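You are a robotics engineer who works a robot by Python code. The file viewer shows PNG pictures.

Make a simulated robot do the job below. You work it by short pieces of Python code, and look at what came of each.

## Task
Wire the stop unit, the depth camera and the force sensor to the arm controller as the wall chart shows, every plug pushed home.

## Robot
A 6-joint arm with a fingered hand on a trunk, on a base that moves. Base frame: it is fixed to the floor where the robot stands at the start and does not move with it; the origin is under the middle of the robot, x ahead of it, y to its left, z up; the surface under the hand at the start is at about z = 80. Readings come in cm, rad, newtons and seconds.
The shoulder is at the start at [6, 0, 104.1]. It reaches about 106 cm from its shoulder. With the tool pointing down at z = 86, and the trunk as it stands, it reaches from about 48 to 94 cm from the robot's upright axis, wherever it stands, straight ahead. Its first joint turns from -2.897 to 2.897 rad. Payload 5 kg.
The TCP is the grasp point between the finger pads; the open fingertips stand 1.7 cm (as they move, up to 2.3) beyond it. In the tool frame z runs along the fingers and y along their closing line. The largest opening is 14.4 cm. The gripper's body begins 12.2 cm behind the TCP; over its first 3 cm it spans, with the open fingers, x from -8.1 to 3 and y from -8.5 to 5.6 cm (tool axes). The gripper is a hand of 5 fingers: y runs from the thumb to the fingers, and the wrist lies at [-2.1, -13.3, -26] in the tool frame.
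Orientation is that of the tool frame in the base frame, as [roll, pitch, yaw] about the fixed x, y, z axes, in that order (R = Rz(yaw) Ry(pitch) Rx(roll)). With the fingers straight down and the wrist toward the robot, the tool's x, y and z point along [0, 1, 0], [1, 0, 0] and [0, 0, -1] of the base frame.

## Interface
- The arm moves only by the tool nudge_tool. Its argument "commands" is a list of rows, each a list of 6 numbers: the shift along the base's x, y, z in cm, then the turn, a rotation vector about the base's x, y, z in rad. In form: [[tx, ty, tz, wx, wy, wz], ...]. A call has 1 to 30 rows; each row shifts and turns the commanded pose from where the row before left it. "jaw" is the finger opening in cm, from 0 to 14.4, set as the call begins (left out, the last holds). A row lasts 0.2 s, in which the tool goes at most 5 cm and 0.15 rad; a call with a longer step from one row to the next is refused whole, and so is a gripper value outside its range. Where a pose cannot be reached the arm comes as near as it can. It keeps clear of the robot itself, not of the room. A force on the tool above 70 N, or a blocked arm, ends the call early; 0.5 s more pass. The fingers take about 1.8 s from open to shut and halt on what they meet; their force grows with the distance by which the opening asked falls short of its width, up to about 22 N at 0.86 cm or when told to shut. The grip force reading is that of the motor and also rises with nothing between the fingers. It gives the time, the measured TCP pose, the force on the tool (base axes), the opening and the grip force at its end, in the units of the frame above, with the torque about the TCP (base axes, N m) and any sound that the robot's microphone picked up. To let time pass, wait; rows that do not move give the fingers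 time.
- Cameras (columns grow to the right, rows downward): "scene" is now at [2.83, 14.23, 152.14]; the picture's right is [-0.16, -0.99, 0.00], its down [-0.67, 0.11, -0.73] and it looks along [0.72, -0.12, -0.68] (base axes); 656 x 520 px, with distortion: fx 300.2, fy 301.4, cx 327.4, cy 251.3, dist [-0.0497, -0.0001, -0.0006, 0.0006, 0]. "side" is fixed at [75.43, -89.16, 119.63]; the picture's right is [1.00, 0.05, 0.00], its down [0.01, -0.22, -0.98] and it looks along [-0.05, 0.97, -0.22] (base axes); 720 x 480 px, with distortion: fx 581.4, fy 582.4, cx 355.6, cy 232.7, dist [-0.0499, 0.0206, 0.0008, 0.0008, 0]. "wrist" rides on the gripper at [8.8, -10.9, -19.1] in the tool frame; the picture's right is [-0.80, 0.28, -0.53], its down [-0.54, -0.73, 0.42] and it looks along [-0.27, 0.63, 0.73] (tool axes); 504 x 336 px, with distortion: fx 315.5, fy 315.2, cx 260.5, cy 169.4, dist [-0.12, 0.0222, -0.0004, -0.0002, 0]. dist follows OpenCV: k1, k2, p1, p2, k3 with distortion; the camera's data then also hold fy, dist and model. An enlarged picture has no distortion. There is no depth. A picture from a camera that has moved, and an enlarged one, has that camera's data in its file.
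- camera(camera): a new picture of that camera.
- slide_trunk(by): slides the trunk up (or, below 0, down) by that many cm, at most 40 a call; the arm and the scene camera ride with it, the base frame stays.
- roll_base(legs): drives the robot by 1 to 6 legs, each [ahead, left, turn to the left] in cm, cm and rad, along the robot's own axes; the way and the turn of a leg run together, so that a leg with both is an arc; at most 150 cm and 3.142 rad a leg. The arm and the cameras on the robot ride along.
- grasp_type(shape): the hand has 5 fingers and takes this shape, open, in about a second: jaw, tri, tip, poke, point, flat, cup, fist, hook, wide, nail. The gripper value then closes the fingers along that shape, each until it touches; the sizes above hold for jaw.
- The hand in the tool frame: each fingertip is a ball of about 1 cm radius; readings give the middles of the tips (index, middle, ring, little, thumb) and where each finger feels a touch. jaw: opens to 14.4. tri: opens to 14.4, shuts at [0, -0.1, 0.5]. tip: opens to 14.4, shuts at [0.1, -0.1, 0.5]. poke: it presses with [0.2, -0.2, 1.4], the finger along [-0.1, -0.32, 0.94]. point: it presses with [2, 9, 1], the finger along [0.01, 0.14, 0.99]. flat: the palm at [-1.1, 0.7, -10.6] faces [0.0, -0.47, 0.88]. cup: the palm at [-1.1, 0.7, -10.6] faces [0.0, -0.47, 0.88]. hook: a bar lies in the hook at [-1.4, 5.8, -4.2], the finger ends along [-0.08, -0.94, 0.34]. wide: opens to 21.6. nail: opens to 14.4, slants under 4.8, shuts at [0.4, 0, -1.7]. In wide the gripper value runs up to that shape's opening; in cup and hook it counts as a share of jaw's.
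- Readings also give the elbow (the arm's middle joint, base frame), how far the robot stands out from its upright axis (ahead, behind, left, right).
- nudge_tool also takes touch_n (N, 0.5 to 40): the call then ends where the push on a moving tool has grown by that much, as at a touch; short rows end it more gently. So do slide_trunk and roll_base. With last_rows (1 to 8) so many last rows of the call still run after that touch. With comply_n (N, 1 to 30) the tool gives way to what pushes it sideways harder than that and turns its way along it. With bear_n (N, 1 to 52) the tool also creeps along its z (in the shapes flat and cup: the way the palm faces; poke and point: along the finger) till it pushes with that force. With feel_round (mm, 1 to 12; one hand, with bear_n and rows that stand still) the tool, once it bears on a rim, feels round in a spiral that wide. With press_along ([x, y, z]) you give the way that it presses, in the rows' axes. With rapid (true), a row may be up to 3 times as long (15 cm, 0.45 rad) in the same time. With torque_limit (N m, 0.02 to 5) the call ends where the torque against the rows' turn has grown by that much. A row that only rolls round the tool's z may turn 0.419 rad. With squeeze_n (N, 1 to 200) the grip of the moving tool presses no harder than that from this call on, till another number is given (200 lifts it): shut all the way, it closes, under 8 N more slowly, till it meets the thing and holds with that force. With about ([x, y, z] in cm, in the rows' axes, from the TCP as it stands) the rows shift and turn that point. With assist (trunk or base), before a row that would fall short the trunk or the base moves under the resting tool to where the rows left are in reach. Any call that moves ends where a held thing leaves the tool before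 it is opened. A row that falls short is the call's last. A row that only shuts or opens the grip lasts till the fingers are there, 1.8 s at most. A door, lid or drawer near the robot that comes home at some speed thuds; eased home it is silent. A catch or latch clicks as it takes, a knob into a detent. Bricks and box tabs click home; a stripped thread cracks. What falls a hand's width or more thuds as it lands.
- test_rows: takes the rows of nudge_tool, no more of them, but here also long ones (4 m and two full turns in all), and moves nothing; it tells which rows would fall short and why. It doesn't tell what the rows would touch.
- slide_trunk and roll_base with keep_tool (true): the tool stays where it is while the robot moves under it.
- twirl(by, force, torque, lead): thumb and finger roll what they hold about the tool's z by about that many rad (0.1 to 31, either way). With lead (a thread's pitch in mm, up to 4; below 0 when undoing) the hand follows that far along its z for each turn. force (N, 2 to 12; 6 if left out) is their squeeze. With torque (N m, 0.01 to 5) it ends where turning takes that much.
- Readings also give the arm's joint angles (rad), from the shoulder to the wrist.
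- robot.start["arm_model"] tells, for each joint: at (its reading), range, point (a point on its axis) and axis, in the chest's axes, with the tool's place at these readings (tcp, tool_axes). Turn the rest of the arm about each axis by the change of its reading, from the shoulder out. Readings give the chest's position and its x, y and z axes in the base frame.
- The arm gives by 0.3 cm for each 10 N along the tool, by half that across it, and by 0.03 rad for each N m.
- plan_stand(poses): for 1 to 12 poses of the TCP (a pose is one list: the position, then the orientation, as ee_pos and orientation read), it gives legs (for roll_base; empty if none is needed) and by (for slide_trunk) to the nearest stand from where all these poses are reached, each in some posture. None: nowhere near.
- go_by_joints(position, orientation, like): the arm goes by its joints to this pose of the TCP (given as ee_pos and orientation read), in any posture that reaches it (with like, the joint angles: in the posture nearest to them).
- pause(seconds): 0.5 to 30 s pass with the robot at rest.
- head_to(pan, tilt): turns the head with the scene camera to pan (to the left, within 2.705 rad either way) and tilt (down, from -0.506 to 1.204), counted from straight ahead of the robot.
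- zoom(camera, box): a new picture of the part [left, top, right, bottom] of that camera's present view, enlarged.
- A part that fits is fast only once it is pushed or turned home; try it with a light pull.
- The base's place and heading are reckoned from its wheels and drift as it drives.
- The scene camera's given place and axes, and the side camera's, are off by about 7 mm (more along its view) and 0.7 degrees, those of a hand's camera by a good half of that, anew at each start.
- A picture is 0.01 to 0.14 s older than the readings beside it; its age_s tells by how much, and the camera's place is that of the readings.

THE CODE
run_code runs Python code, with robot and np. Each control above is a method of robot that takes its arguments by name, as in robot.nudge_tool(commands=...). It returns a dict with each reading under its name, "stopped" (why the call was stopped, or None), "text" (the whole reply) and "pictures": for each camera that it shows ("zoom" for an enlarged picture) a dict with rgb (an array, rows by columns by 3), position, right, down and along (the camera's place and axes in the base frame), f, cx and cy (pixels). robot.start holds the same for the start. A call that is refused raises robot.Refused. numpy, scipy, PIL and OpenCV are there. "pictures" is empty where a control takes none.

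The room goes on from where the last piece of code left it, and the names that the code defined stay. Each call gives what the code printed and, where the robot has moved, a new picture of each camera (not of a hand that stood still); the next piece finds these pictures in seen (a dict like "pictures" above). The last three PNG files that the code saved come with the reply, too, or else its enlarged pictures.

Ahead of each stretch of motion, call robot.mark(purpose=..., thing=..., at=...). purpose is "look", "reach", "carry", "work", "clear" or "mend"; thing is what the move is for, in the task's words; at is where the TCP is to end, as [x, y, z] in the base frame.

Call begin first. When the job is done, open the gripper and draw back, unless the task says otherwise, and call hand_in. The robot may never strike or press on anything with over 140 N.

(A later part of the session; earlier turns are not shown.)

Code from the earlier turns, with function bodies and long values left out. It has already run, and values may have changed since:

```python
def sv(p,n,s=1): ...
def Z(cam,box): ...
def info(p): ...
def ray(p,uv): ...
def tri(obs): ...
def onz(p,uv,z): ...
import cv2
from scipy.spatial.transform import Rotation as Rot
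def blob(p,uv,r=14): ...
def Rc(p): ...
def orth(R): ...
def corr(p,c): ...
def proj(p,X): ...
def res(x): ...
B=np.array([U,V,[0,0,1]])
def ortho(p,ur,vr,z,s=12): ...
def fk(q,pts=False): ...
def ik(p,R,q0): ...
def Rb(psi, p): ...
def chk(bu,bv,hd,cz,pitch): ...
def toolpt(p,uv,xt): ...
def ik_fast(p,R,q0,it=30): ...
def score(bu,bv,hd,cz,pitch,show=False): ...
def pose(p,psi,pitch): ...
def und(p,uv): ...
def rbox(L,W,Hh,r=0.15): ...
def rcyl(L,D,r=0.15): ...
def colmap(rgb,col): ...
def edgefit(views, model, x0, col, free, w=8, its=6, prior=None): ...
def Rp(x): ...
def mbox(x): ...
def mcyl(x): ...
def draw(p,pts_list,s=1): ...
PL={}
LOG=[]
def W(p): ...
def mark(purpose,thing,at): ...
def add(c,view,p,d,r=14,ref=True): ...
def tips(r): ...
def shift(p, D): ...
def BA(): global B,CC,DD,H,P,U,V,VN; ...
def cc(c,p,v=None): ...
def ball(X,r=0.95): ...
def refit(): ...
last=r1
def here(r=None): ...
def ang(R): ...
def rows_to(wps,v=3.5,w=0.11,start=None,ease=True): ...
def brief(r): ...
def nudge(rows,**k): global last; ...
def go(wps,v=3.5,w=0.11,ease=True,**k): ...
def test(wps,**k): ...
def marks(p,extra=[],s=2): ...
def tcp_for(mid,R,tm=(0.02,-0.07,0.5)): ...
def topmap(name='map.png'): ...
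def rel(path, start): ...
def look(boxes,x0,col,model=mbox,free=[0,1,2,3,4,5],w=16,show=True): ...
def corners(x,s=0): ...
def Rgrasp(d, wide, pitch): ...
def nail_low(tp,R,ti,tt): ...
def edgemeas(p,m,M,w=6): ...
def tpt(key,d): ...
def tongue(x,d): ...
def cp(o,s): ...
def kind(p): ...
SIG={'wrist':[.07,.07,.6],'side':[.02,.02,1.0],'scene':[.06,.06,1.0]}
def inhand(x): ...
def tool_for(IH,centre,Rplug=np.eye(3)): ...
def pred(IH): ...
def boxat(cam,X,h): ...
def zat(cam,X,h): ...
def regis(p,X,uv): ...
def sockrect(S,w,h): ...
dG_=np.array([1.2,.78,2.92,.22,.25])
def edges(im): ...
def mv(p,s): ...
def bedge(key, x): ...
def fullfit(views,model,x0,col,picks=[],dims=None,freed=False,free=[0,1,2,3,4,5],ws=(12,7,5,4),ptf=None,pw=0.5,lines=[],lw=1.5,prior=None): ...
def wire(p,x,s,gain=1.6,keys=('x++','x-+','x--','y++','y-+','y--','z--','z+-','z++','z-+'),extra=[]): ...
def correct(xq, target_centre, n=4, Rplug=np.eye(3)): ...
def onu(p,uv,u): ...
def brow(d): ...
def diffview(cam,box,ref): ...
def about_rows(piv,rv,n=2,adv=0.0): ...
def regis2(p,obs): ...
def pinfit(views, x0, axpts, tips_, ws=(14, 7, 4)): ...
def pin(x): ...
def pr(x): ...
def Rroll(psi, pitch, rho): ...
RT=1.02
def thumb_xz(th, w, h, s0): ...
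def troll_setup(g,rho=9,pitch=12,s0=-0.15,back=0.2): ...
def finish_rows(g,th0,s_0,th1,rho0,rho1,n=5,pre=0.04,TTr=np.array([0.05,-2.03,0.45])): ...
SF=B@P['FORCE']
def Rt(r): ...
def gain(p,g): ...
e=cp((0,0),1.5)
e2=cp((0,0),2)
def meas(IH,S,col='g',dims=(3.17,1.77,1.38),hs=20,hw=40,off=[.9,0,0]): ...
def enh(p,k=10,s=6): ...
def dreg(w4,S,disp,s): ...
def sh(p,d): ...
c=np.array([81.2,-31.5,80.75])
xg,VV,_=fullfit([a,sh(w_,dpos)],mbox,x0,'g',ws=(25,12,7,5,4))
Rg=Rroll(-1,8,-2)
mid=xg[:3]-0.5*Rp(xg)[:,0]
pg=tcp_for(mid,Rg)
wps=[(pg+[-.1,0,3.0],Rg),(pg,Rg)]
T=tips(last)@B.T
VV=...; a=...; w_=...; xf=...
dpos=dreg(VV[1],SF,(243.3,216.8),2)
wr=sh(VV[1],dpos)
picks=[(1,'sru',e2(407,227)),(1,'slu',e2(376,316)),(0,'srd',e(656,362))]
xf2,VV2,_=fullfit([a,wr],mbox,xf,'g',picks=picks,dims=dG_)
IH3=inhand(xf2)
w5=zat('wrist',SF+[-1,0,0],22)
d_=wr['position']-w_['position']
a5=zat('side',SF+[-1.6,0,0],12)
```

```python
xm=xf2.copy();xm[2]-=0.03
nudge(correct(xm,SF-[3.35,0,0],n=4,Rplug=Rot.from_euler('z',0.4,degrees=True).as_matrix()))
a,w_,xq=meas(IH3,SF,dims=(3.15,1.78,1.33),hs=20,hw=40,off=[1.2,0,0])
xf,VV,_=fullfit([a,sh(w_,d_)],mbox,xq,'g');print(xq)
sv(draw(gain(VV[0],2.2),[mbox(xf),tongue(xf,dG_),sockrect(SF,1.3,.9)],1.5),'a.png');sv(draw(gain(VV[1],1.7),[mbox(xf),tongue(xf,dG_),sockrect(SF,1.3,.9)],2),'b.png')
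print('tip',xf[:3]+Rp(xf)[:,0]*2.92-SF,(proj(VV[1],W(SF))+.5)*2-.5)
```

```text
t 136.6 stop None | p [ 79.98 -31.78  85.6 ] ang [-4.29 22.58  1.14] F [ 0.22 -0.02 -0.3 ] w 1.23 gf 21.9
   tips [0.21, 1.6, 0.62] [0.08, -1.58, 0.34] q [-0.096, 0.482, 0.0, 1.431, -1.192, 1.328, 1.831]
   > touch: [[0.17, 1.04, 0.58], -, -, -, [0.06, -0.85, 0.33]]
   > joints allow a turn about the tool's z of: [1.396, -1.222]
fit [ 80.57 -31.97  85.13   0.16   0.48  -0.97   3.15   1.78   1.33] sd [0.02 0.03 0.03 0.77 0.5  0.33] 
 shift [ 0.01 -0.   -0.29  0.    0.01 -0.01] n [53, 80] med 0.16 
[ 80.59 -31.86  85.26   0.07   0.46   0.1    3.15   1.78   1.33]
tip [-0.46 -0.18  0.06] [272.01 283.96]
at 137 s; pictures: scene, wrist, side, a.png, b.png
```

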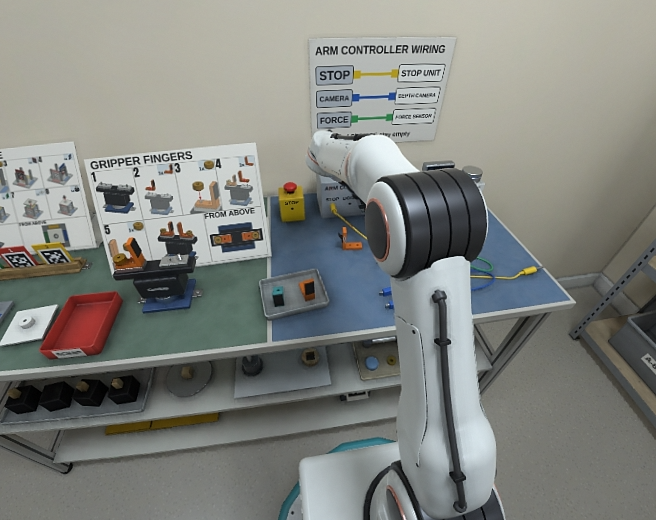

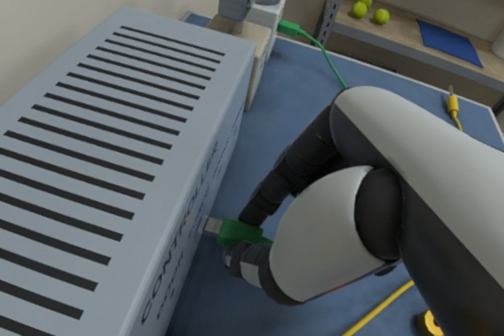

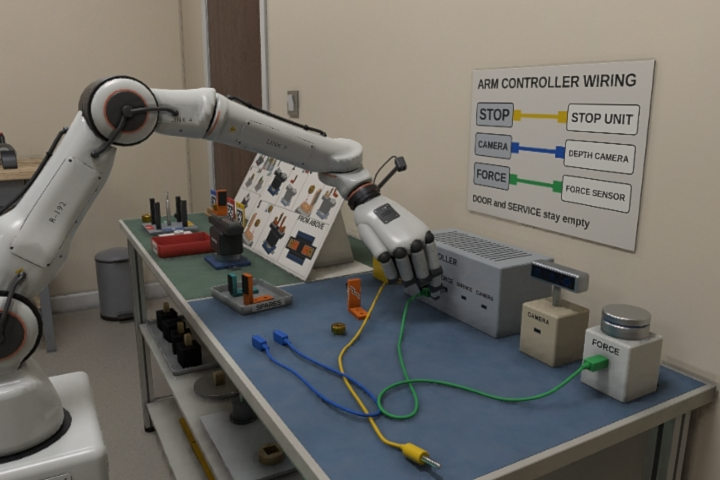

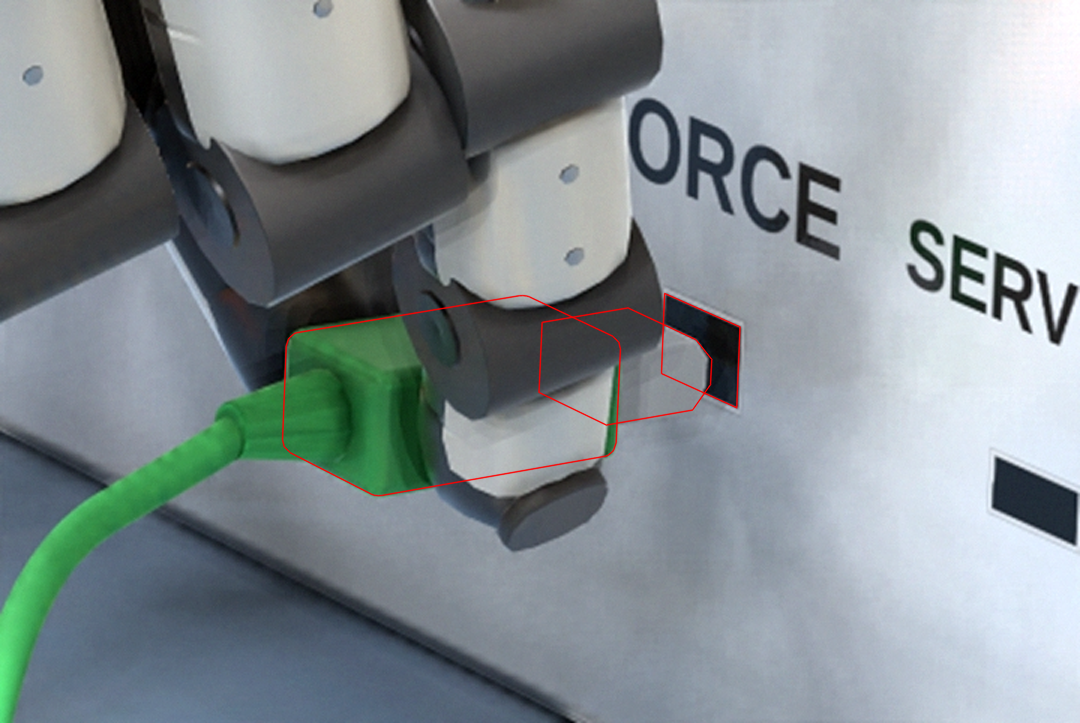

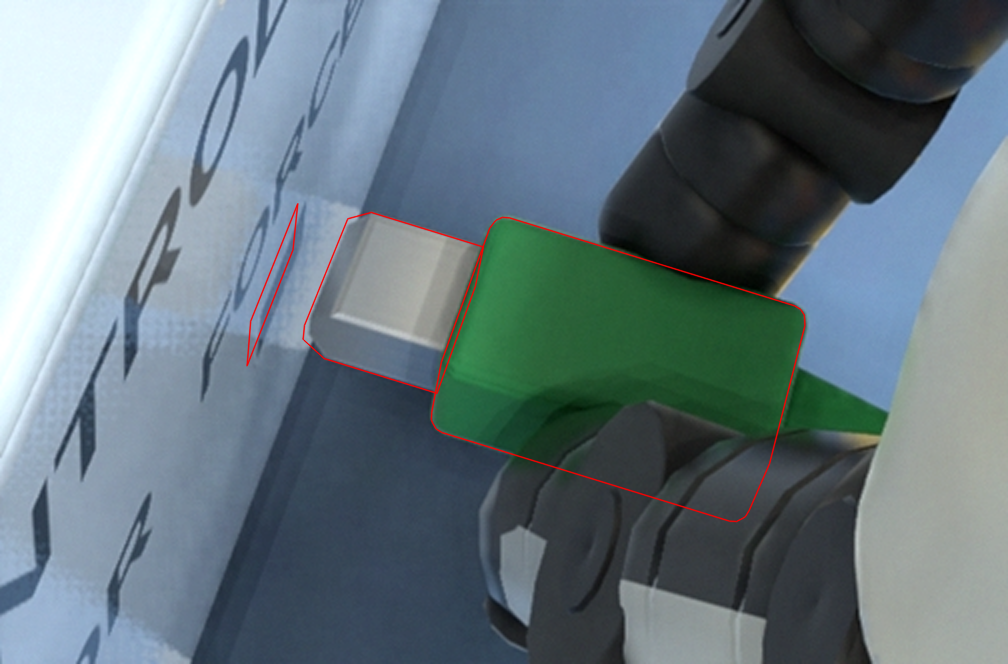

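```python
wr=sh(VV[1],dreg(VV[1],SF,(281,278.5),2))
xf2,VV2,_=fullfit([a,wr],mbox,xf,'g')
tp=xf2[:3]+Rp(xf2)[:,0]*2.92-SF;print('tip',tp);IH3=inhand(xf2);d_=wr['position']-w_['position']
assert abs(tp[1])<.2 and abs(tp[2])<.15
mark('work','green plug into FORCE',here()[0]+[1.7,0,0])
rows=[brow((.08,-tp[1]*.7,-tp[2]*.7)),brow((.1,-tp[1]*.3,-tp[2]*.3))]+[brow((.12,0,0))]*13
nudge(rows,touch_n=5)
a,w_,xq=meas(IH3,SF,dims=(3.15,1.78,1.33),off=[.5,0,0])
xf,VV,_=fullfit([a,sh(w_,d_)],mbox,xq,'g');print(xq)
sv(draw(gain(VV[0],2.2),[sockrect(SF,1.3,.9)],1.5),'a.png');sv(draw(gain(VV[1],2.0),[sockrect(SF,1.3,.9)],2),'b.png')
print('tip',xf[:3]+Rp(xf)[:,0]*2.92-SF)
```

```text
reg [-0.08  0.05]
fit [ 80.63 -31.9   85.1    0.22   0.54  -1.03   3.15   1.78   1.33] sd [0.02 0.03 0.03 0.78 0.36 0.29] 
 shift [ 0.01 -0.   -0.26  0.    0.01 -0.01] n [56, 81] med 0.18 
tip [-0.4  -0.12  0.03]
in tool [0.42 0.05 0.71] [-177.27  -23.01   -3.55]
t 139.8 stop stopped in row 13: the force on the tool changed by as much as was asked; the commanded pose now lies on the row's line, as far along as the tool got | p [ 81.15 -31.66  85.59] ang [-4.22 22.69  1.25] F [-2.52 -1.02 -0.3 ] w 1.22 gf 22.1
   tips [0.21, 1.6, 0.62] [0.08, -1.58, 0.34] q [-0.096, 0.515, 0.0, 1.381, -1.194, 1.342, 1.812]
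   > touch: [[0.16, 0.98, 0.6], -, -, -, [0.06, -0.81, 0.43]]
   > joints allow a turn about the tool's z of: [1.047, -1.396]
   > stopped in row 13: the force on the tool changed by as much as was asked; the commanded pose now lies on the row's line, as far along as the tool got
fit [ 81.79 -31.76  85.12   0.22   1.06  -1.42   3.15   1.78   1.33] sd [0.02 0.03 0.03 0.73 0.52 0.34] 
 shift [ 0.02 -0.   -0.14  0.    0.01 -0.02] n [52, 65] med 0.12 
[ 81.8  -31.78  85.09   0.11   0.43  -0.96   3.15   1.78   1.33]
tip [0.76 0.   0.02]
at 140 s; pictures: scene, wrist, side, a.png, b.png
```

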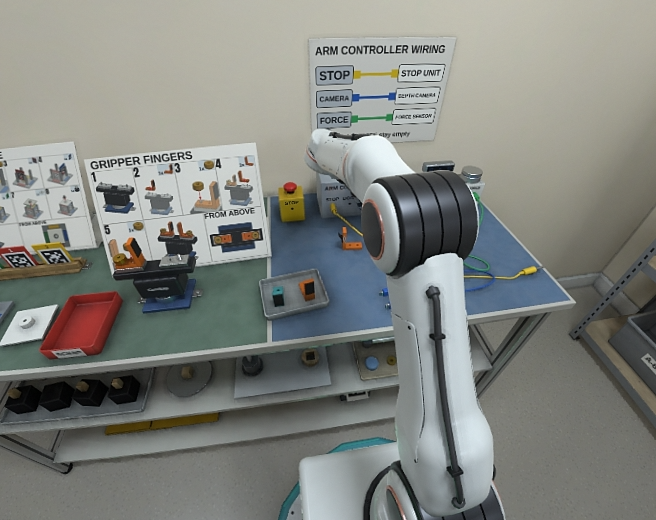

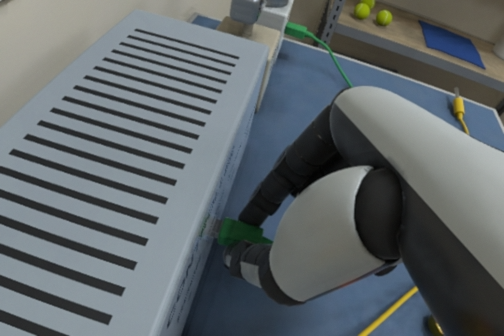

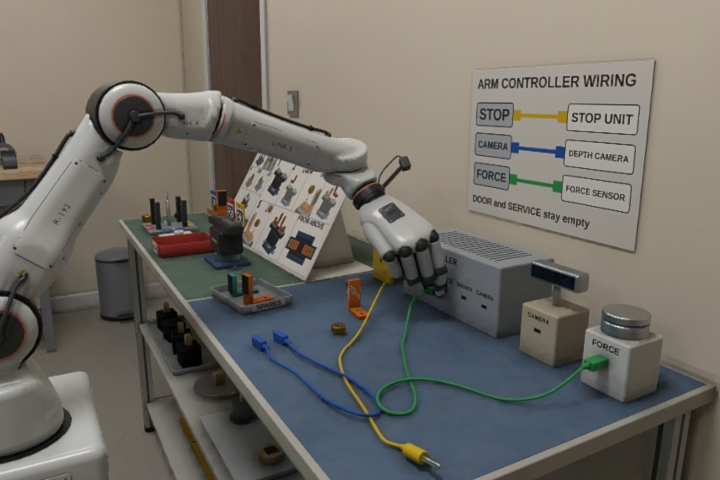

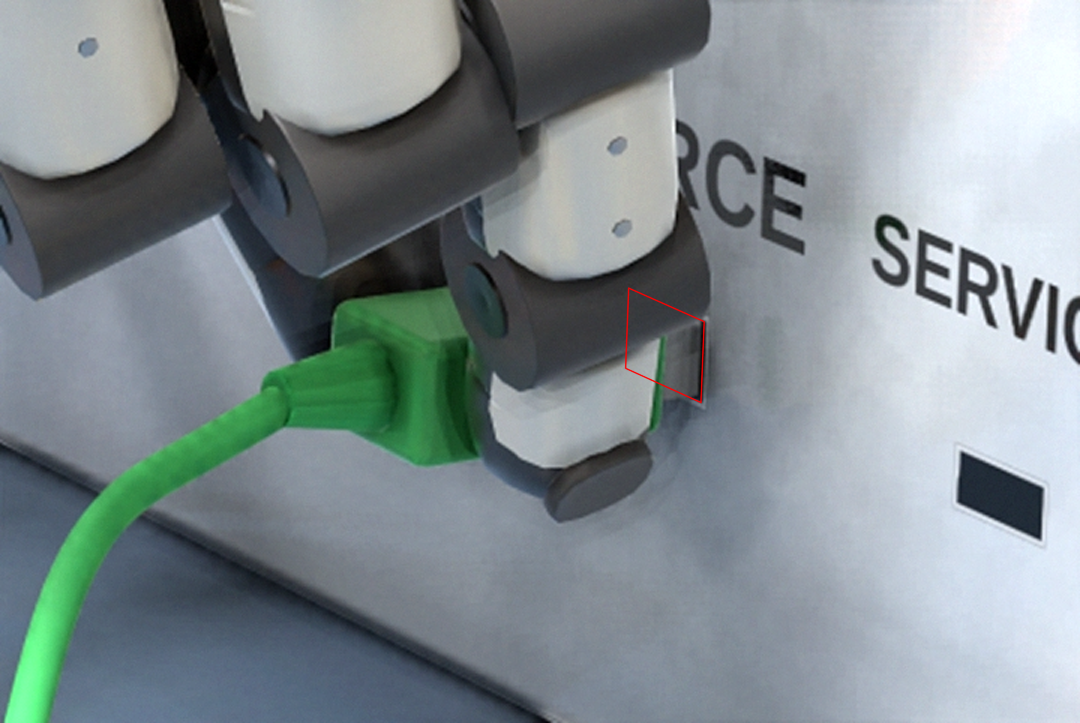

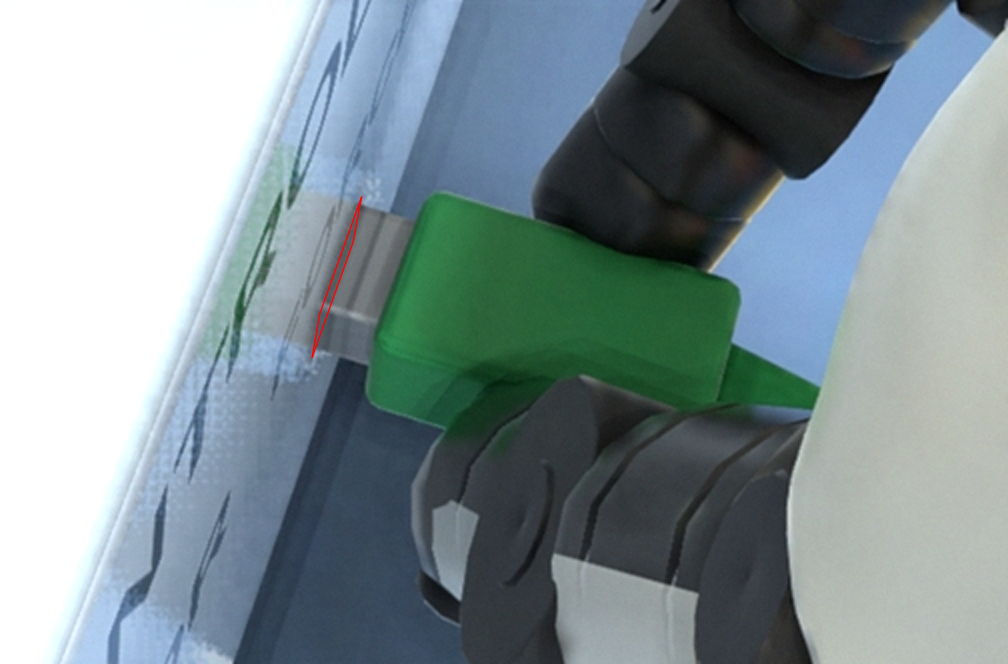

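```python
nudge([brow((.13,0,0))]*13,touch_n=18)
print([l for l in last['text'].split('\n') if 'heard' in l or 'sound' in l])
a,w_,xq=meas(IH3,SF,dims=(3.15,1.78,1.33),off=[.5,0,0])
xf,VV,_=fullfit([a,sh(w_,d_)],mbox,xq,'g');print(xq)
sv(draw(gain(VV[0],2.2),[sockrect(SF,1.3,.9)],1.5),'a.png');sv(draw(gain(VV[1],2.0),[sockrect(SF,1.3,.9)],2),'b.png')
print('gap',SF[0]-xf[0]-1.575)
```

```text
t 142.9 stop stopped in row 13: the force on the tool changed by as much as was asked; the commanded pose now lies on the row's line, as far along as the tool got | p [ 81.97 -31.66  85.64] ang [-4.37 22.81  1.19] F [-6.52 -1.    1.4 ] w 1.22 gf 22.6
   tips [0.18, 1.68, 0.6] [-0.25, -1.61, 0.4] q [-0.094, 0.541, 0.0, 1.342, -1.19, 1.351, 1.801]
   > touch: [[0.09, 0.96, 0.57], -, -, -, [-0.1, -0.84, 0.38]]
   > joints allow a turn about the tool's z of: [1.047, -1.396]
   > heard: snap
   > stopped in row 13: the force on the tool changed by as much as was asked; the commanded pose now lies on the row's line, as far along as the tool got
['heard: snap']
fit [ 82.4  -31.9   85.03  -1.31   0.32   0.03   3.15   1.78   1.33] sd [0.02 0.04 0.03 0.92 0.72 0.44] 
 shift [ 0.02 -0.    0.06  0.01  0.02 -0.08] n [39, 70] med 0.13 
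[ 82.63 -31.78  85.15   0.16   0.31  -1.11   3.15   1.78   1.33]
gap -0.024315619540243416
at 143 s; pictures: scene, wrist, side, a.png, b.png
```

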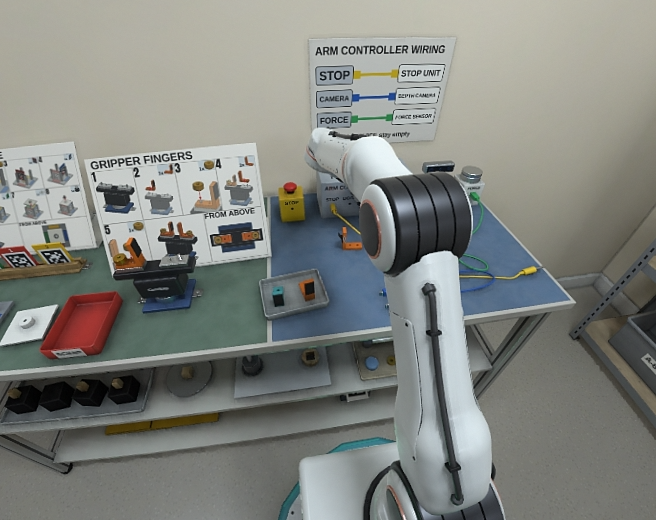

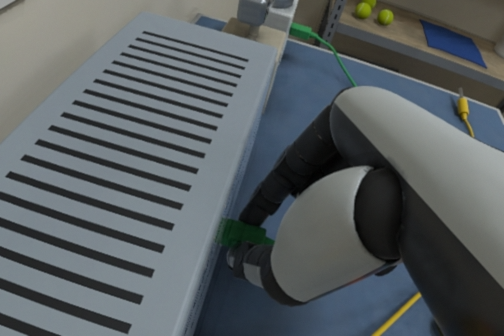

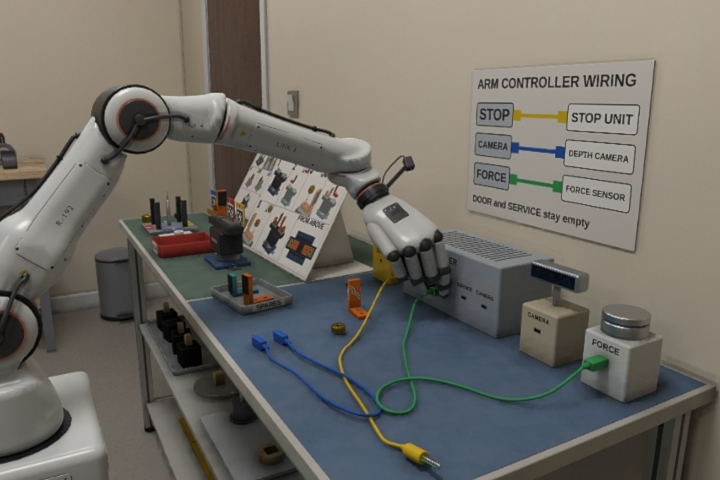

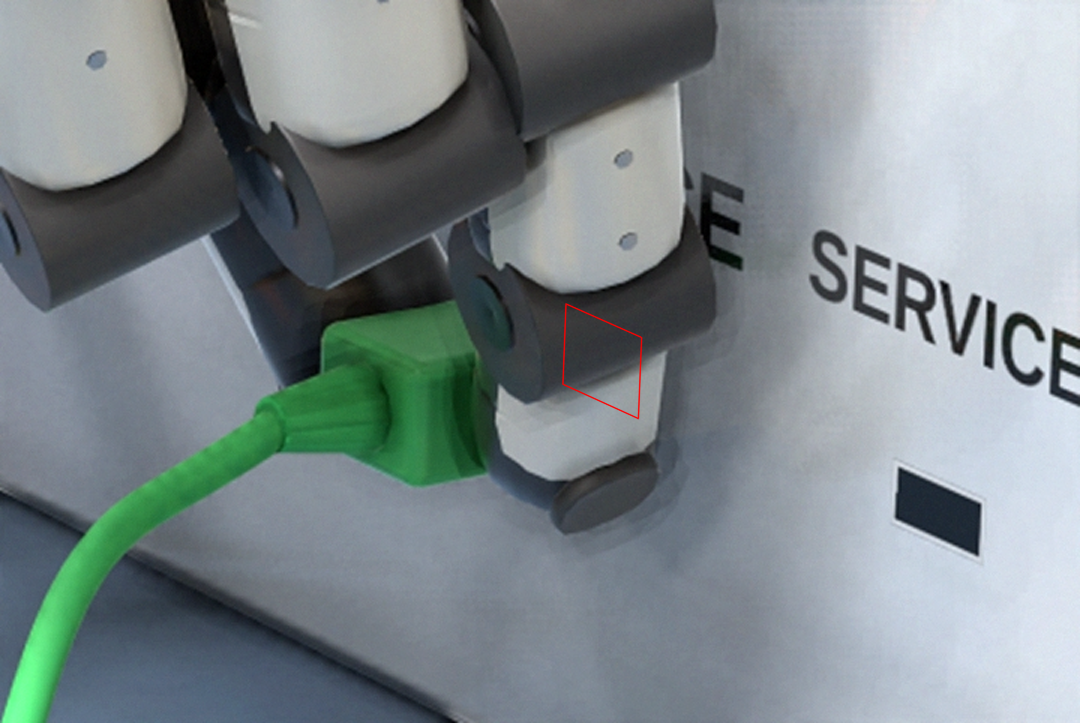

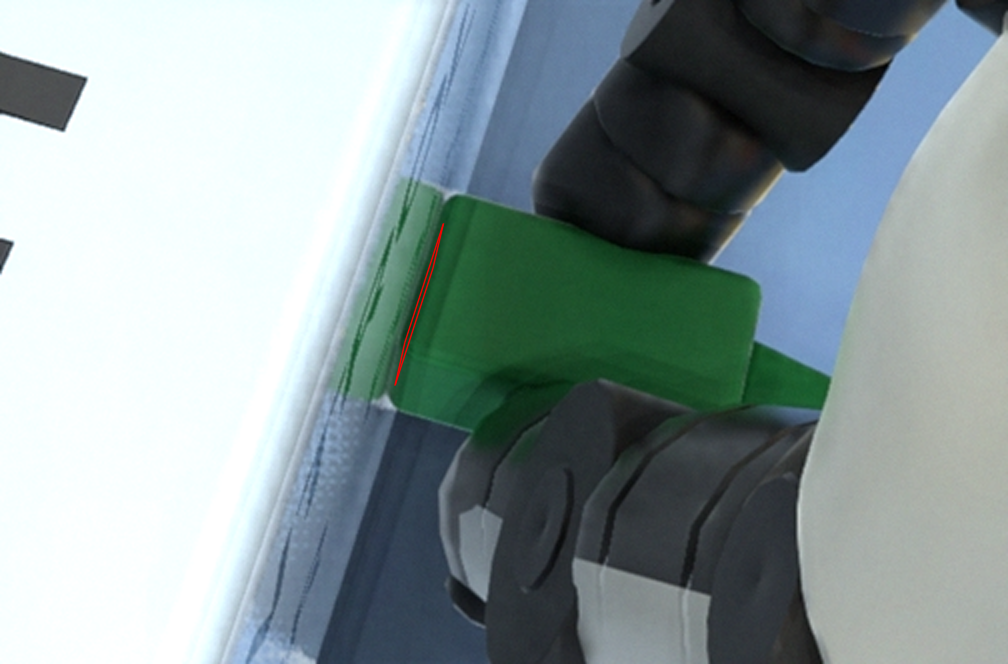

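```python
mark('work','light pull on green plug in FORCE',here()[0]+[-.5,0,0])
nudge([brow((-.17,0,0))]*3+[[0]*6]*3)
print(B@np.array(last['mean force']))
a,w_,xq=meas(IH3,SF,dims=(3.15,1.78,1.33),off=[.5,0,0])
xf,VV,_=fullfit([a,sh(w_,d_)],mbox,xf,'g');print('gap',SF[0]-xf[0]-1.575)
sv(gain(VV[1],2.0),'b.png',1.5)
s_=zat('side',np.array([52,-42,81.]),75);sv(gain(s_,1.6),'c.png',1.5)
```

```text
t 144.2 stop None | p [ 81.76 -31.62  85.6 ] ang [-4.01 22.98  1.14] F [ 6.37 -1.5  -0.2 ] w 1.22 gf 22.2
   tips [0.18, 1.68, 0.6] [0.03, -1.57, 0.41] q [-0.096, 0.529, 0.0, 1.361, -1.194, 1.34, 1.813]
   > mean force: [5.25, 2.45, 0.27]
   > touch: [[0.22, 1.0, 0.48], -, -, -, [-0.12, -0.77, 0.39]]
   > joints allow a turn about the tool's z of: [1.047, -1.396]
[ 5.75 -0.7   0.27]
fit [ 82.39 -31.84  85.03  -1.24   0.31  -0.77   3.15   1.78   1.33] sd [0.02 0.03 0.03 0.93 0.79 0.47] 
 shift [ 0.01 -0.    0.03  0.    0.01  0.01] n [36, 71] med 0.17 
gap -0.016348473099338845
at 144 s; pictures: scene, wrist, side, b.png, c.png
```

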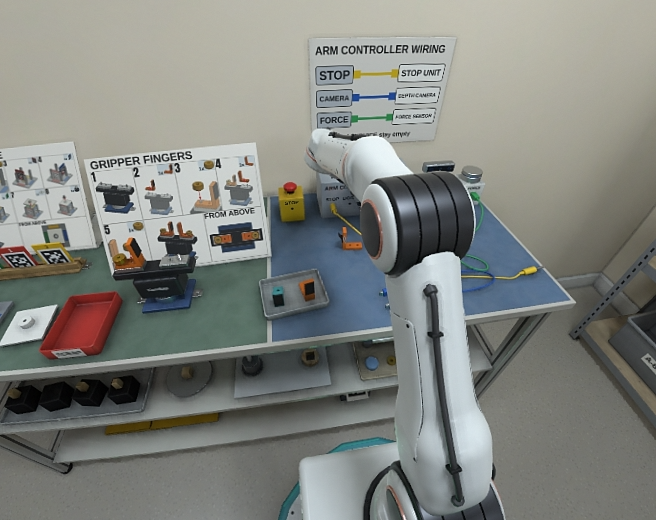

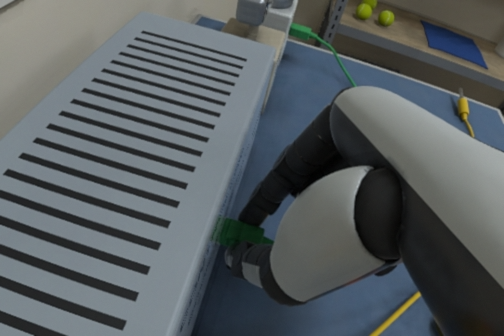

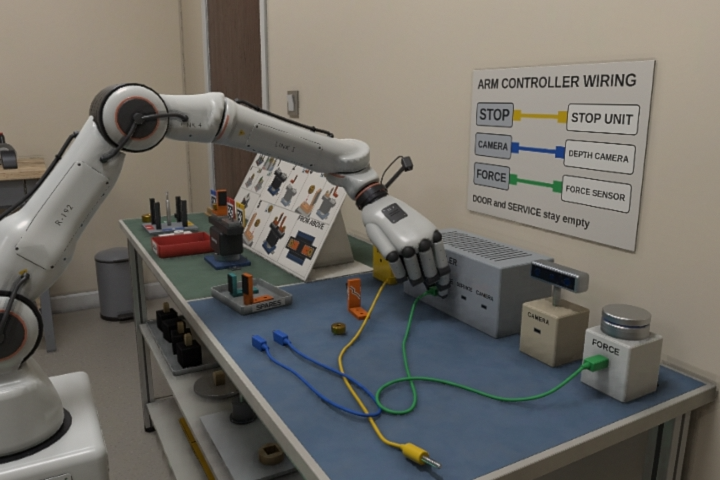

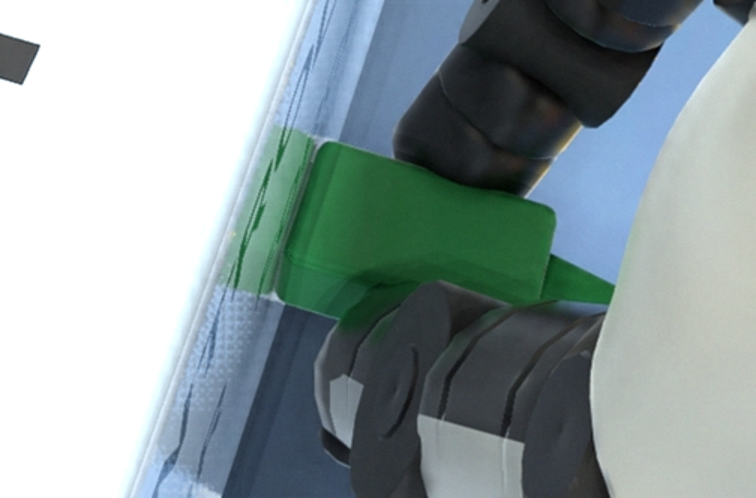

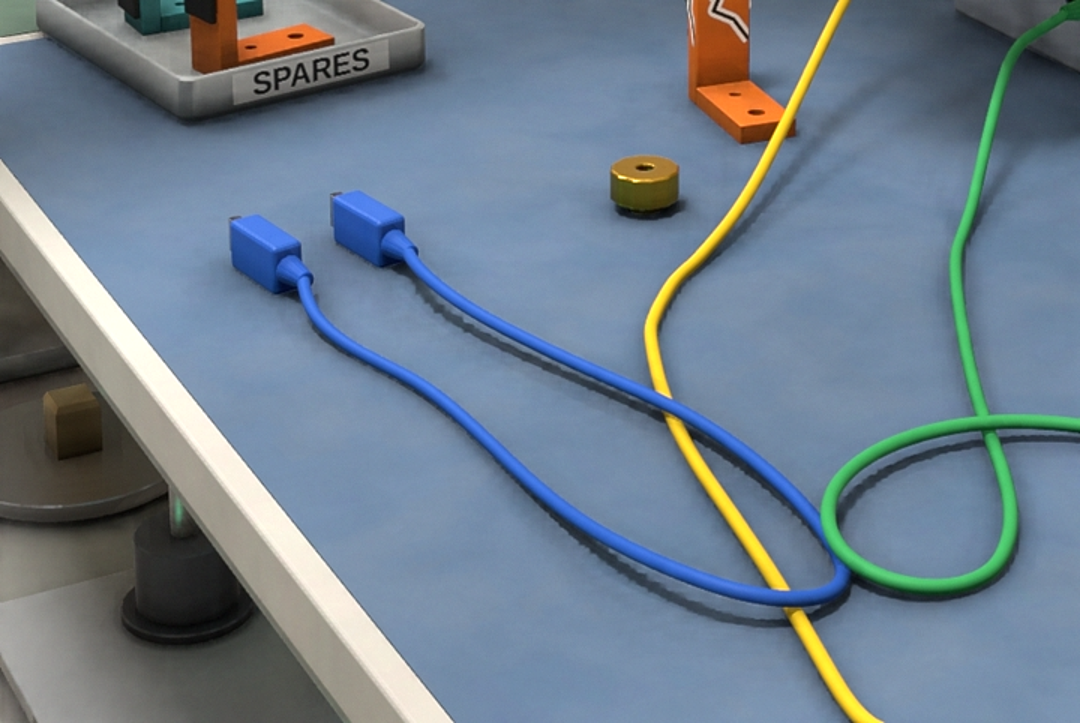

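```python
for l in LOG:
    if l['t']<26 or 93<l['t']<119:
        p,R=here(l);T=tips(l)@B.T
        print(round(l['t'],1),p,ang(R),'w',l['gripper_width'],'gf',l['grasp_force'],'F',np.round(B@np.array(l['ft_force']),1),'idx',T[0],'th',T[4],l.get('touch'),(l['stopped'] or '')[:30])
```

```text
9.8 [ 75.51 -33.71  86.63] [ 6.66 14.95  0.25] w 2.7 gf 0.0 F [ 0.7  0.2 -0.6] idx [ 75.95 -35.96  86.15] th [ 75.35 -31.29  86.17] None 
13.1 [ 75.48 -34.14  81.76] [ 6.72 15.07 -0.2 ] w 2.09 gf 0.1 F [0.1 0.3 0.5] idx [ 76.   -36.15  81.25] th [ 75.42 -31.92  81.41] None stopped in row 12: the force o
14.6 [ 75.49 -34.15  81.75] [ 6.72 15.07 -0.2 ] w 1.21 gf 14.2 F [-0.4  0.7 -0.3] idx [ 75.96 -35.62  81.37] th [ 75.42 -32.74  81.32] [[0.1, 0.72, 0.7], None, None, None, [-0.05, -0.55, 0.68]] 
20.1 [ 46.05 -69.26  87.87] [-21.8   14.95  -0.03] w 1.13 gf 13.7 F [-0.1  0.1 -0.8] idx [ 45.76 -70.78  87.49] th [ 46.85 -67.94  87.55] [[0.14, 0.79, 0.73], None, None, None, [-0.03, -0.63, 0.8]] 
22.9 [ 53.89 -67.87  82.04] [-15.68  15.18   0.03] w 1.14 gf 14.1 F [-0.1  0.2 -0.2] idx [ 53.66 -69.44  81.67] th [ 54.54 -66.48  81.71] [[0.07, 0.82, 0.67], None, None, None, [0.04, -0.54, 0.68]] 
23.9 [ 53.89 -67.95  81.83] [-15.8   15.07   0.03] w 1.15 gf 14.0 F [ 0.1 -0.3  0.6] idx [ 53.66 -69.51  81.46] th [ 54.55 -66.55  81.5 ] [[0.09, 0.8, 0.73], None, None, None, [-0.02, -0.61, 0.65]] 
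25.4 [ 53.89 -67.93  81.83] [-15.8   15.07   0.03] w 2.93 gf 0.1 F [-0.1 -0.4  0.6] idx [ 53.31 -70.31  81.23] th [ 54.65 -65.49  81.48] None 
95.2 [ 81.64 -20.81  85.17] [-0.27 14.84  0.03] w 2.85 gf 0.0 F [ 0.6 -0.3 -0.9] idx [ 81.74 -23.38  84.53] th [ 81.73 -18.24  84.7 ] None 
100.1 [ 57.72 -22.27  84.76] [91.91 12.15 -0.2 ] w 2.85 gf 0.1 F [-0.1 -0.1 -1. ] idx [ 60.15 -22.04  84.17] th [ 55.14 -22.31  84.3 ] None 
102.8 [ 60.63 -22.05  83.38] [91.91 12.15 -0.2 ] w 2.86 gf 0.0 F [-0.3 -0.3  0.4] idx [ 63.06 -21.81  82.79] th [ 58.05 -22.09  82.92] [None, None, None, None, [-0.5, -2.54, 1.54]] 
104.7 [ 57.62 -22.22  82.55] [94.85 13.01 -0.26] w 2.86 gf 0.0 F [ 0.2  0.1 -0.9] idx [ 60.04 -21.85  81.96] th [ 55.05 -22.38  82.09] None 
106.4 [ 55.78 -22.47  83.26] [94.89 12.95 -0.2 ] w 2.86 gf 0.1 F [ 0.  -0.7  0.4] idx [ 58.19 -22.1   82.67] th [ 53.21 -22.63  82.8 ] None 
108.9 [ 54.95 -22.63  84.38] [94.96 13.06 -0.26] w 2.86 gf 0.1 F [-0.1  0.1  0.2] idx [ 57.36 -22.26  83.79] th [ 52.38 -22.8   83.92] None 
111.0 [ 59.77 -22.13  83.17] [94.13 12.08 -9.28] w 1.84 gf 0.0 F [0.4 0.1 0. ] idx [ 61.57 -21.78  82.29] th [ 57.66 -22.23  83.14] None 
113.2 [ 59.81 -22.26  82.83] [94.13 12.08 -9.28] w 1.89 gf 0.0 F [ 0.1 -0.6  1.3] idx [ 61.61 -21.9   81.95] th [ 57.7  -22.35  82.8 ] [None, None, None, None, [-0.25, -1.71, 1.25]] stopped in row 7: the force on
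115.9 [ 58.12 -22.38  82.28] [94.05 12.07 -9.17] w 1.85 gf 0.1 F [-0.8  0.3  0.4] idx [ 59.93 -22.02  81.4 ] th [ 56.01 -22.47  82.25] [None, None, None, None, [-0.02, -1.07, 0.74]] 
117.4 [ 57.62 -22.44  82.06] [94.09 12.16 -3.11] w 2.0 gf 0.0 F [-0.1  0.2  0.4] idx [ 59.51 -22.08  81.38] th [ 55.56 -22.53  81.76] [[0.01, 0.96, 0.72], None, None, None, None] 
118.5 [ 57.6  -22.45  82.04] [94.12 12.17 -3.28] w 1.32 gf 21.9 F [-0.5 -0.5  0.7] idx [ 59.12 -21.93  81.47] th [ 55.88 -22.47  81.76] [[0.22, 0.91, 0.68], None, None, None, [0.06, -0.86, 0.61]]
at 144 s; pictures: none, as the robot has not moved
```

```python
for l in LOG:
    if 26<=l['t']<64:
        p,R=here(l);T=tips(l)@B.T
        print(round(l['t'],1),p,ang(R),'w',l['gripper_width'],'gf',l['grasp_force'],'F',np.round(B@np.array(l['ft_force']),1),'idx',T[0],'th',T[4],l.get('touch'),(l['stopped'] or '')[:30])
print(RT)
```

```text
30.0 [ 52.79 -22.6   86.03] [91.86 14.73 -0.2 ] w 2.91 gf 0.1 F [0.5 1.2 0. ] idx [ 55.16 -22.38  85.52] th [ 50.23 -22.61  85.69] None 
33.6 [ 50.62 -22.43  83.21] [91.71 15.01 -0.25] w 2.91 gf 0.0 F [-0.1 -0.4  0.2] idx [ 52.99 -22.22  82.7 ] th [ 48.05 -22.43  82.87] None 
34.9 [ 49.45 -22.67  83.15] [91.74 14.9   0.03] w 2.88 gf 0.1 F [1.1 1.4 2.4] idx [ 51.83 -22.46  82.65] th [ 46.89 -22.68  82.8 ] [[-0.72, 2.53, 1.58], None, None, None, None] 
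35.9 [ 49.54 -22.56  83.61] [91.96 14.9  -0.14] w 2.76 gf 0.1 F [-0.3 -0.1  0.4] idx [ 51.92 -22.34  83.1 ] th [ 46.98 -22.58  83.26] None 
37.0 [ 50.12 -22.46  84.52] [91.96 14.9  -0.14] w 2.76 gf 0.0 F [ 0.5  1.1 -0.4] idx [ 52.49 -22.24  84.01] th [ 47.55 -22.48  84.17] None 
40.4 [ 51.76 -22.46  81.76] [90.95 11.63 -0.26] w 2.83 gf 0.1 F [ 0.2 -0.4  1.4] idx [ 54.14 -22.31  81.24] th [ 49.2  -22.45  81.41] [[-0.74, 2.53, 1.68], None, None, None, [-0.79, -2.78, 1.53]] stopped in row 14: the force o
41.1 [ 51.78 -22.48  81.79] [90.92 11.63 -0.15] w 1.38 gf 1.0 F [ 0.3 -1.   2. ] idx [ 53.4  -22.2   81.26] th [ 49.79 -22.45  81.44] [[-0.46, 1.62, 1.27], None, None, None, [-0.25, -1.3, 0.78]] 
42.0 [ 51.76 -22.47  81.73] [90.95 11.63 -0.26] w 1.31 gf 10.5 F [-0.2  0.1  0.6] idx [ 53.24 -22.01  81.21] th [ 49.94 -22.4   81.4 ] [[0.18, 0.83, 0.56], None, None, None, [0.09, -0.99, 0.33]] 
43.9 [ 52.08 -23.14  85.67] [90.82 11.75 -0.2 ] w 1.26 gf 7.5 F [-0.2 -0.5 -0.3] idx [ 53.57 -22.85  85.09] th [ 50.23 -23.05  85.21] [[0.15, 0.75, 0.58], None, None, None, [0.02, -0.99, 0.42]] 
48.7 [ 78.63 -67.96  85.77] [-0.13 15.62  3.84] w 1.23 gf 7.9 F [ 0.5  0.  -1.3] idx [ 78.94 -69.59  85.37] th [ 78.85 -66.22  85.32] [[0.15, 0.81, 0.52], None, None, None, [0.16, -1.01, 0.38]] 
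50.6 [ 80.26 -67.84  85.96] [ 2.18 14.9   1.8 ] w 1.25 gf 8.5 F [-0.2 -0.2 -0.4] idx [ 80.51 -69.41  85.47] th [ 80.42 -65.91  85.52] [[0.07, 0.78, 0.52], None, None, None, [0.1, -0.99, 0.41]] 
53.4 [ 81.18 -68.08  86.04] [ 2.04 14.73  1.92] w 1.26 gf 18.5 F [-2.  -1.5 -0.3] idx [ 81.62 -69.65  85.56] th [ 81.29 -66.41  85.61] [[0.16, 0.87, 0.53], None, None, None, [0.01, -0.87, 0.45]] stopped in row 11: the force o
56.0 [ 81.8  -68.13  86.01] [ 1.94 14.39  1.92] w 1.27 gf 18.1 F [-6.8 -1.3  0.7] idx [ 82.07 -69.63  85.51] th [ 81.89 -66.41  85.58] [[0.08, 0.93, 0.56], None, None, None, [0.05, -0.92, 0.41]] stopped in row 10: the force o
59.1 [ 82.54 -68.01  85.96] [-1.32 16.8   1.79] w 1.26 gf 18.1 F [-14.5   1.    1.1] idx [ 82.75 -69.63  85.5 ] th [ 82.29 -66.35  85.56] [[0.11, 0.86, 0.6], None, None, None, [-0.38, -0.94, 0.43]] 
60.6 [ 82.29 -67.86  85.84] [-0.98 17.14  1.95] w 1.24 gf 17.8 F [ 4.4 -1.2 -1.5] idx [ 82.55 -69.35  85.37] th [ 82.34 -66.09  85.38] [[0.18, 0.75, 0.55], None, None, None, [-0.15, -1.02, 0.42]] 
61.5 [ 82.25 -67.82  85.79] [-1.03 17.08  1.95] w 1.74 gf 0.1 F [0.3 0.4 0.2] idx [ 82.49 -69.69  85.29] th [ 82.33 -65.57  85.29] None 
1.02
at 144 s; pictures: none, as the robot has not moved
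```

```python
SIG['wrist']=[.07,.07,.25]
PB={}
ims=[]
for k in ('B1','B2'):
    g=np.array(PL[k]);a=zat('side',g[:3],16)
    b=zat('scene',g[:3],12)
    xf,VV,_=fullfit([a],mbox,g,'b',free=[0,1,5],ws=(25,12,7,5,4));PB[k]=xf
    ims+=[cv2.resize(wire(VV[0],xf,1,1.6),(660,480)),cv2.resize(wire(b,xf,1,1.3),(660,480))]
sv(np.vstack([np.hstack(ims[:2]),np.hstack(ims[2:])]),'a.png')
p_,R_=here()
Rh=Rb(94,12)
test([(p_+[-1,0,4],R_),(np.array([76,-32,92.]),Rb(5,20)),(np.array([60,-31,91.]),Rb(70,14)),(np.array([52.5,-29.8,85]),Rh),(np.array([52.5,-29.8,80.2]),Rh),(np.array([45.6,-30,80.2]),Rh)])
```

```text
fit [ 51.08 -29.67  80.98  -0.8    0.03  98.52   3.14   1.18   1.75] sd [0.04 0.07 0.14] 
 shift [0.   0.   0.89] n [189] med 0.41 
fit [ 47.14 -30.01  80.98   0.2    0.05  98.06   3.13   1.16   1.75] sd [0.04 0.07 0.13] 
 shift [0.   0.   1.32] n [180] med 0.29 
every row is in reach
fingertips at the last pose, as now bent (base frame): [[55.6, -0.2, 79.6], [55.9, -4.0, 88.1], [57.1, -6.2, 88.5], [58.0, -7.7, 88.8], [53.1, -2.3, 79.7]]
at 144 s; pictures: scene, wrist, side, a.png
```

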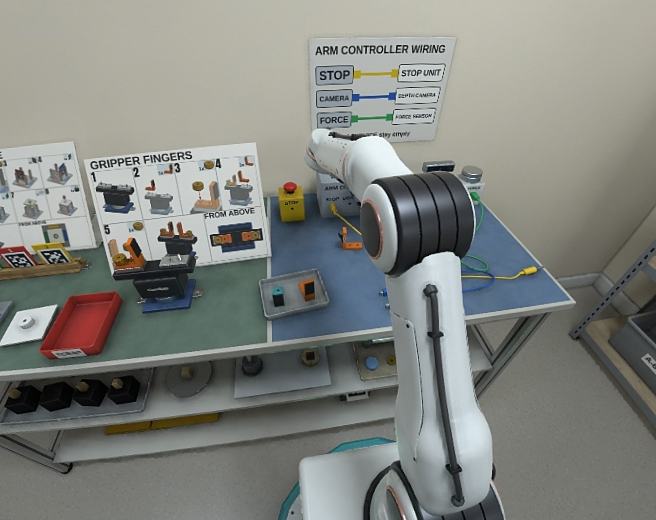

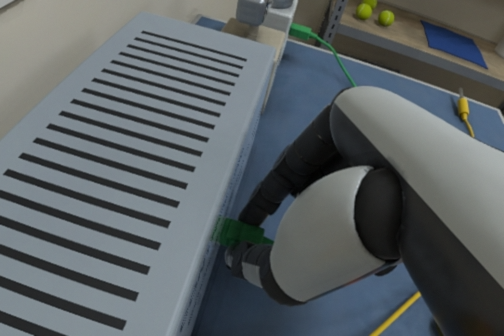

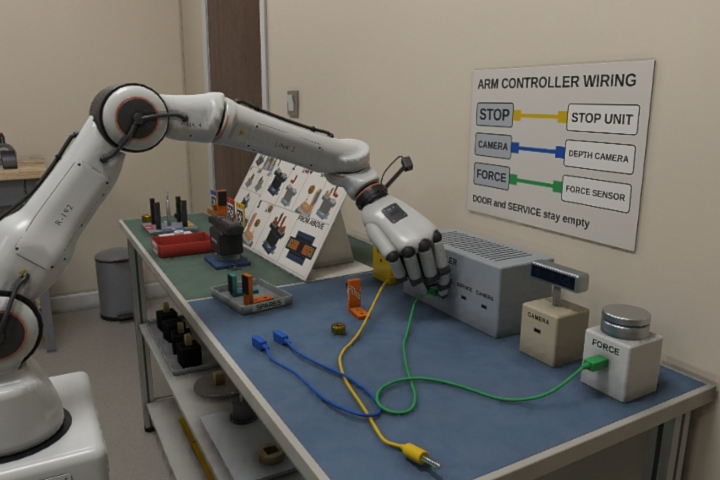

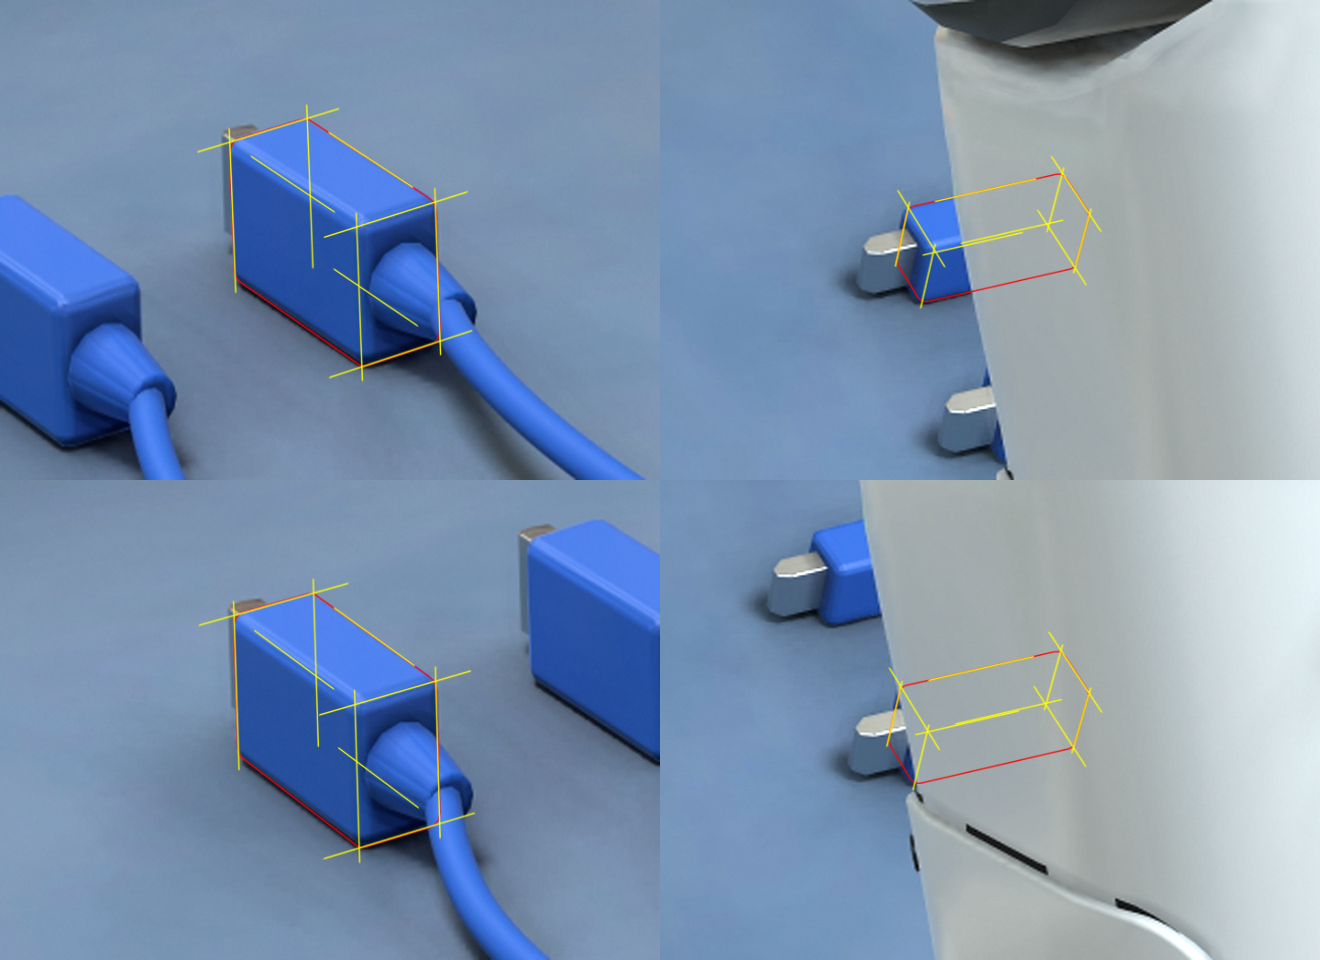

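```python
p_,R_=here()
mark('clear','green plug in FORCE',[78,-31.7,92])
rows=[brow((.15,0,0)),[0]*6]+rows_to([(p_+[-.3,0,3.2],R_),(np.array([78,-31.7,92.]),Rb(3,20))],v=2.2,start=(p_+[.15,0,0],R_))
nudge(rows,jaw=3.0)
hov=np.array([52.4,-29.8,85.5]);Rh=Rb(96,12)
mark('reach','blue plug for the depth camera',hov)
last=robot.grasp_type(shape='nail');LOG.append(last);brief(last)
go([(np.array([68,-32,92.5]),Rb(35,17)),(np.array([56,-30.5,89.5]),Rb(84,13)),(hov,Rh)],v=3.0,w=0.11,jaw=2.8)
print(last['fingertips']);print(tips(last)@B.T)
c=np.array([52,-29.8,83.])
a=zat('side',c,34);b=zat('scene',c,24);w_=zat('wrist',c,70)
for p,n,s in((a,'a.png',1.5),(b,'b.png',1.3),(w_,'c.png',2)): sv(draw(gain(p,1.6),[ball(tips(last)[i],rr) for i,rr in((0,.95),(4,1.0))],s),n)
```

```text
t 146.2 stop None | p [ 77.68 -31.85  92.01] ang [ 3.11 20.   -0.14] F [ 0.47 -0.76  0.6 ] w 2.87 gf 0.0
   tips [0.12, 2.63, 0.54] [0.0, -2.72, 0.38] q [-0.066, 0.354, 0.0, 1.436, -1.107, 1.34, 1.573]
   > joints allow a turn about the tool's z of: [1.047, -1.047]
t 147.1 stop None | p [ 77.68 -31.81  92.02] ang [ 3.03 19.94 -0.09] F [1.46 0.27 0.2 ] w 13.43 gf 0.0
   tips [0.0, 7.7, 0.54] [0.0, -8.21, 0.31] q [-0.068, 0.354, 0.0, 1.436, -1.107, 1.342, 1.573]
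t 151.7 stop None | p [ 52.51 -29.8   85.53] ang [95.7  12.15  0.02] F [0.52 0.27 0.8 ] w 2.65 gf 0.1
   tips [0.28, 2.34, -1.69] [0.28, -2.68, -1.76] q [0.471, -0.237, 0.0, 2.248, 0.482, 0.909, -1.173]
   > joints allow a turn about the tool's z of: [0.349, -1.571]
[[0.28, 2.34, -1.69], [-1.18, -0.58, -6.67], [-3.45, -0.96, -7.78], [-5.18, -1.12, -8.67], [0.28, -2.68, -1.76]]
[[ 54.84 -29.65  87.24]
 [ 52.18 -32.4   91.8 ]
 [ 52.05 -34.88  92.41]
 [ 52.07 -36.76  92.92]
 [ 49.85 -30.16  87.31]]
at 152 s; pictures: scene, wrist, side, a.png, b.png, c.png
```

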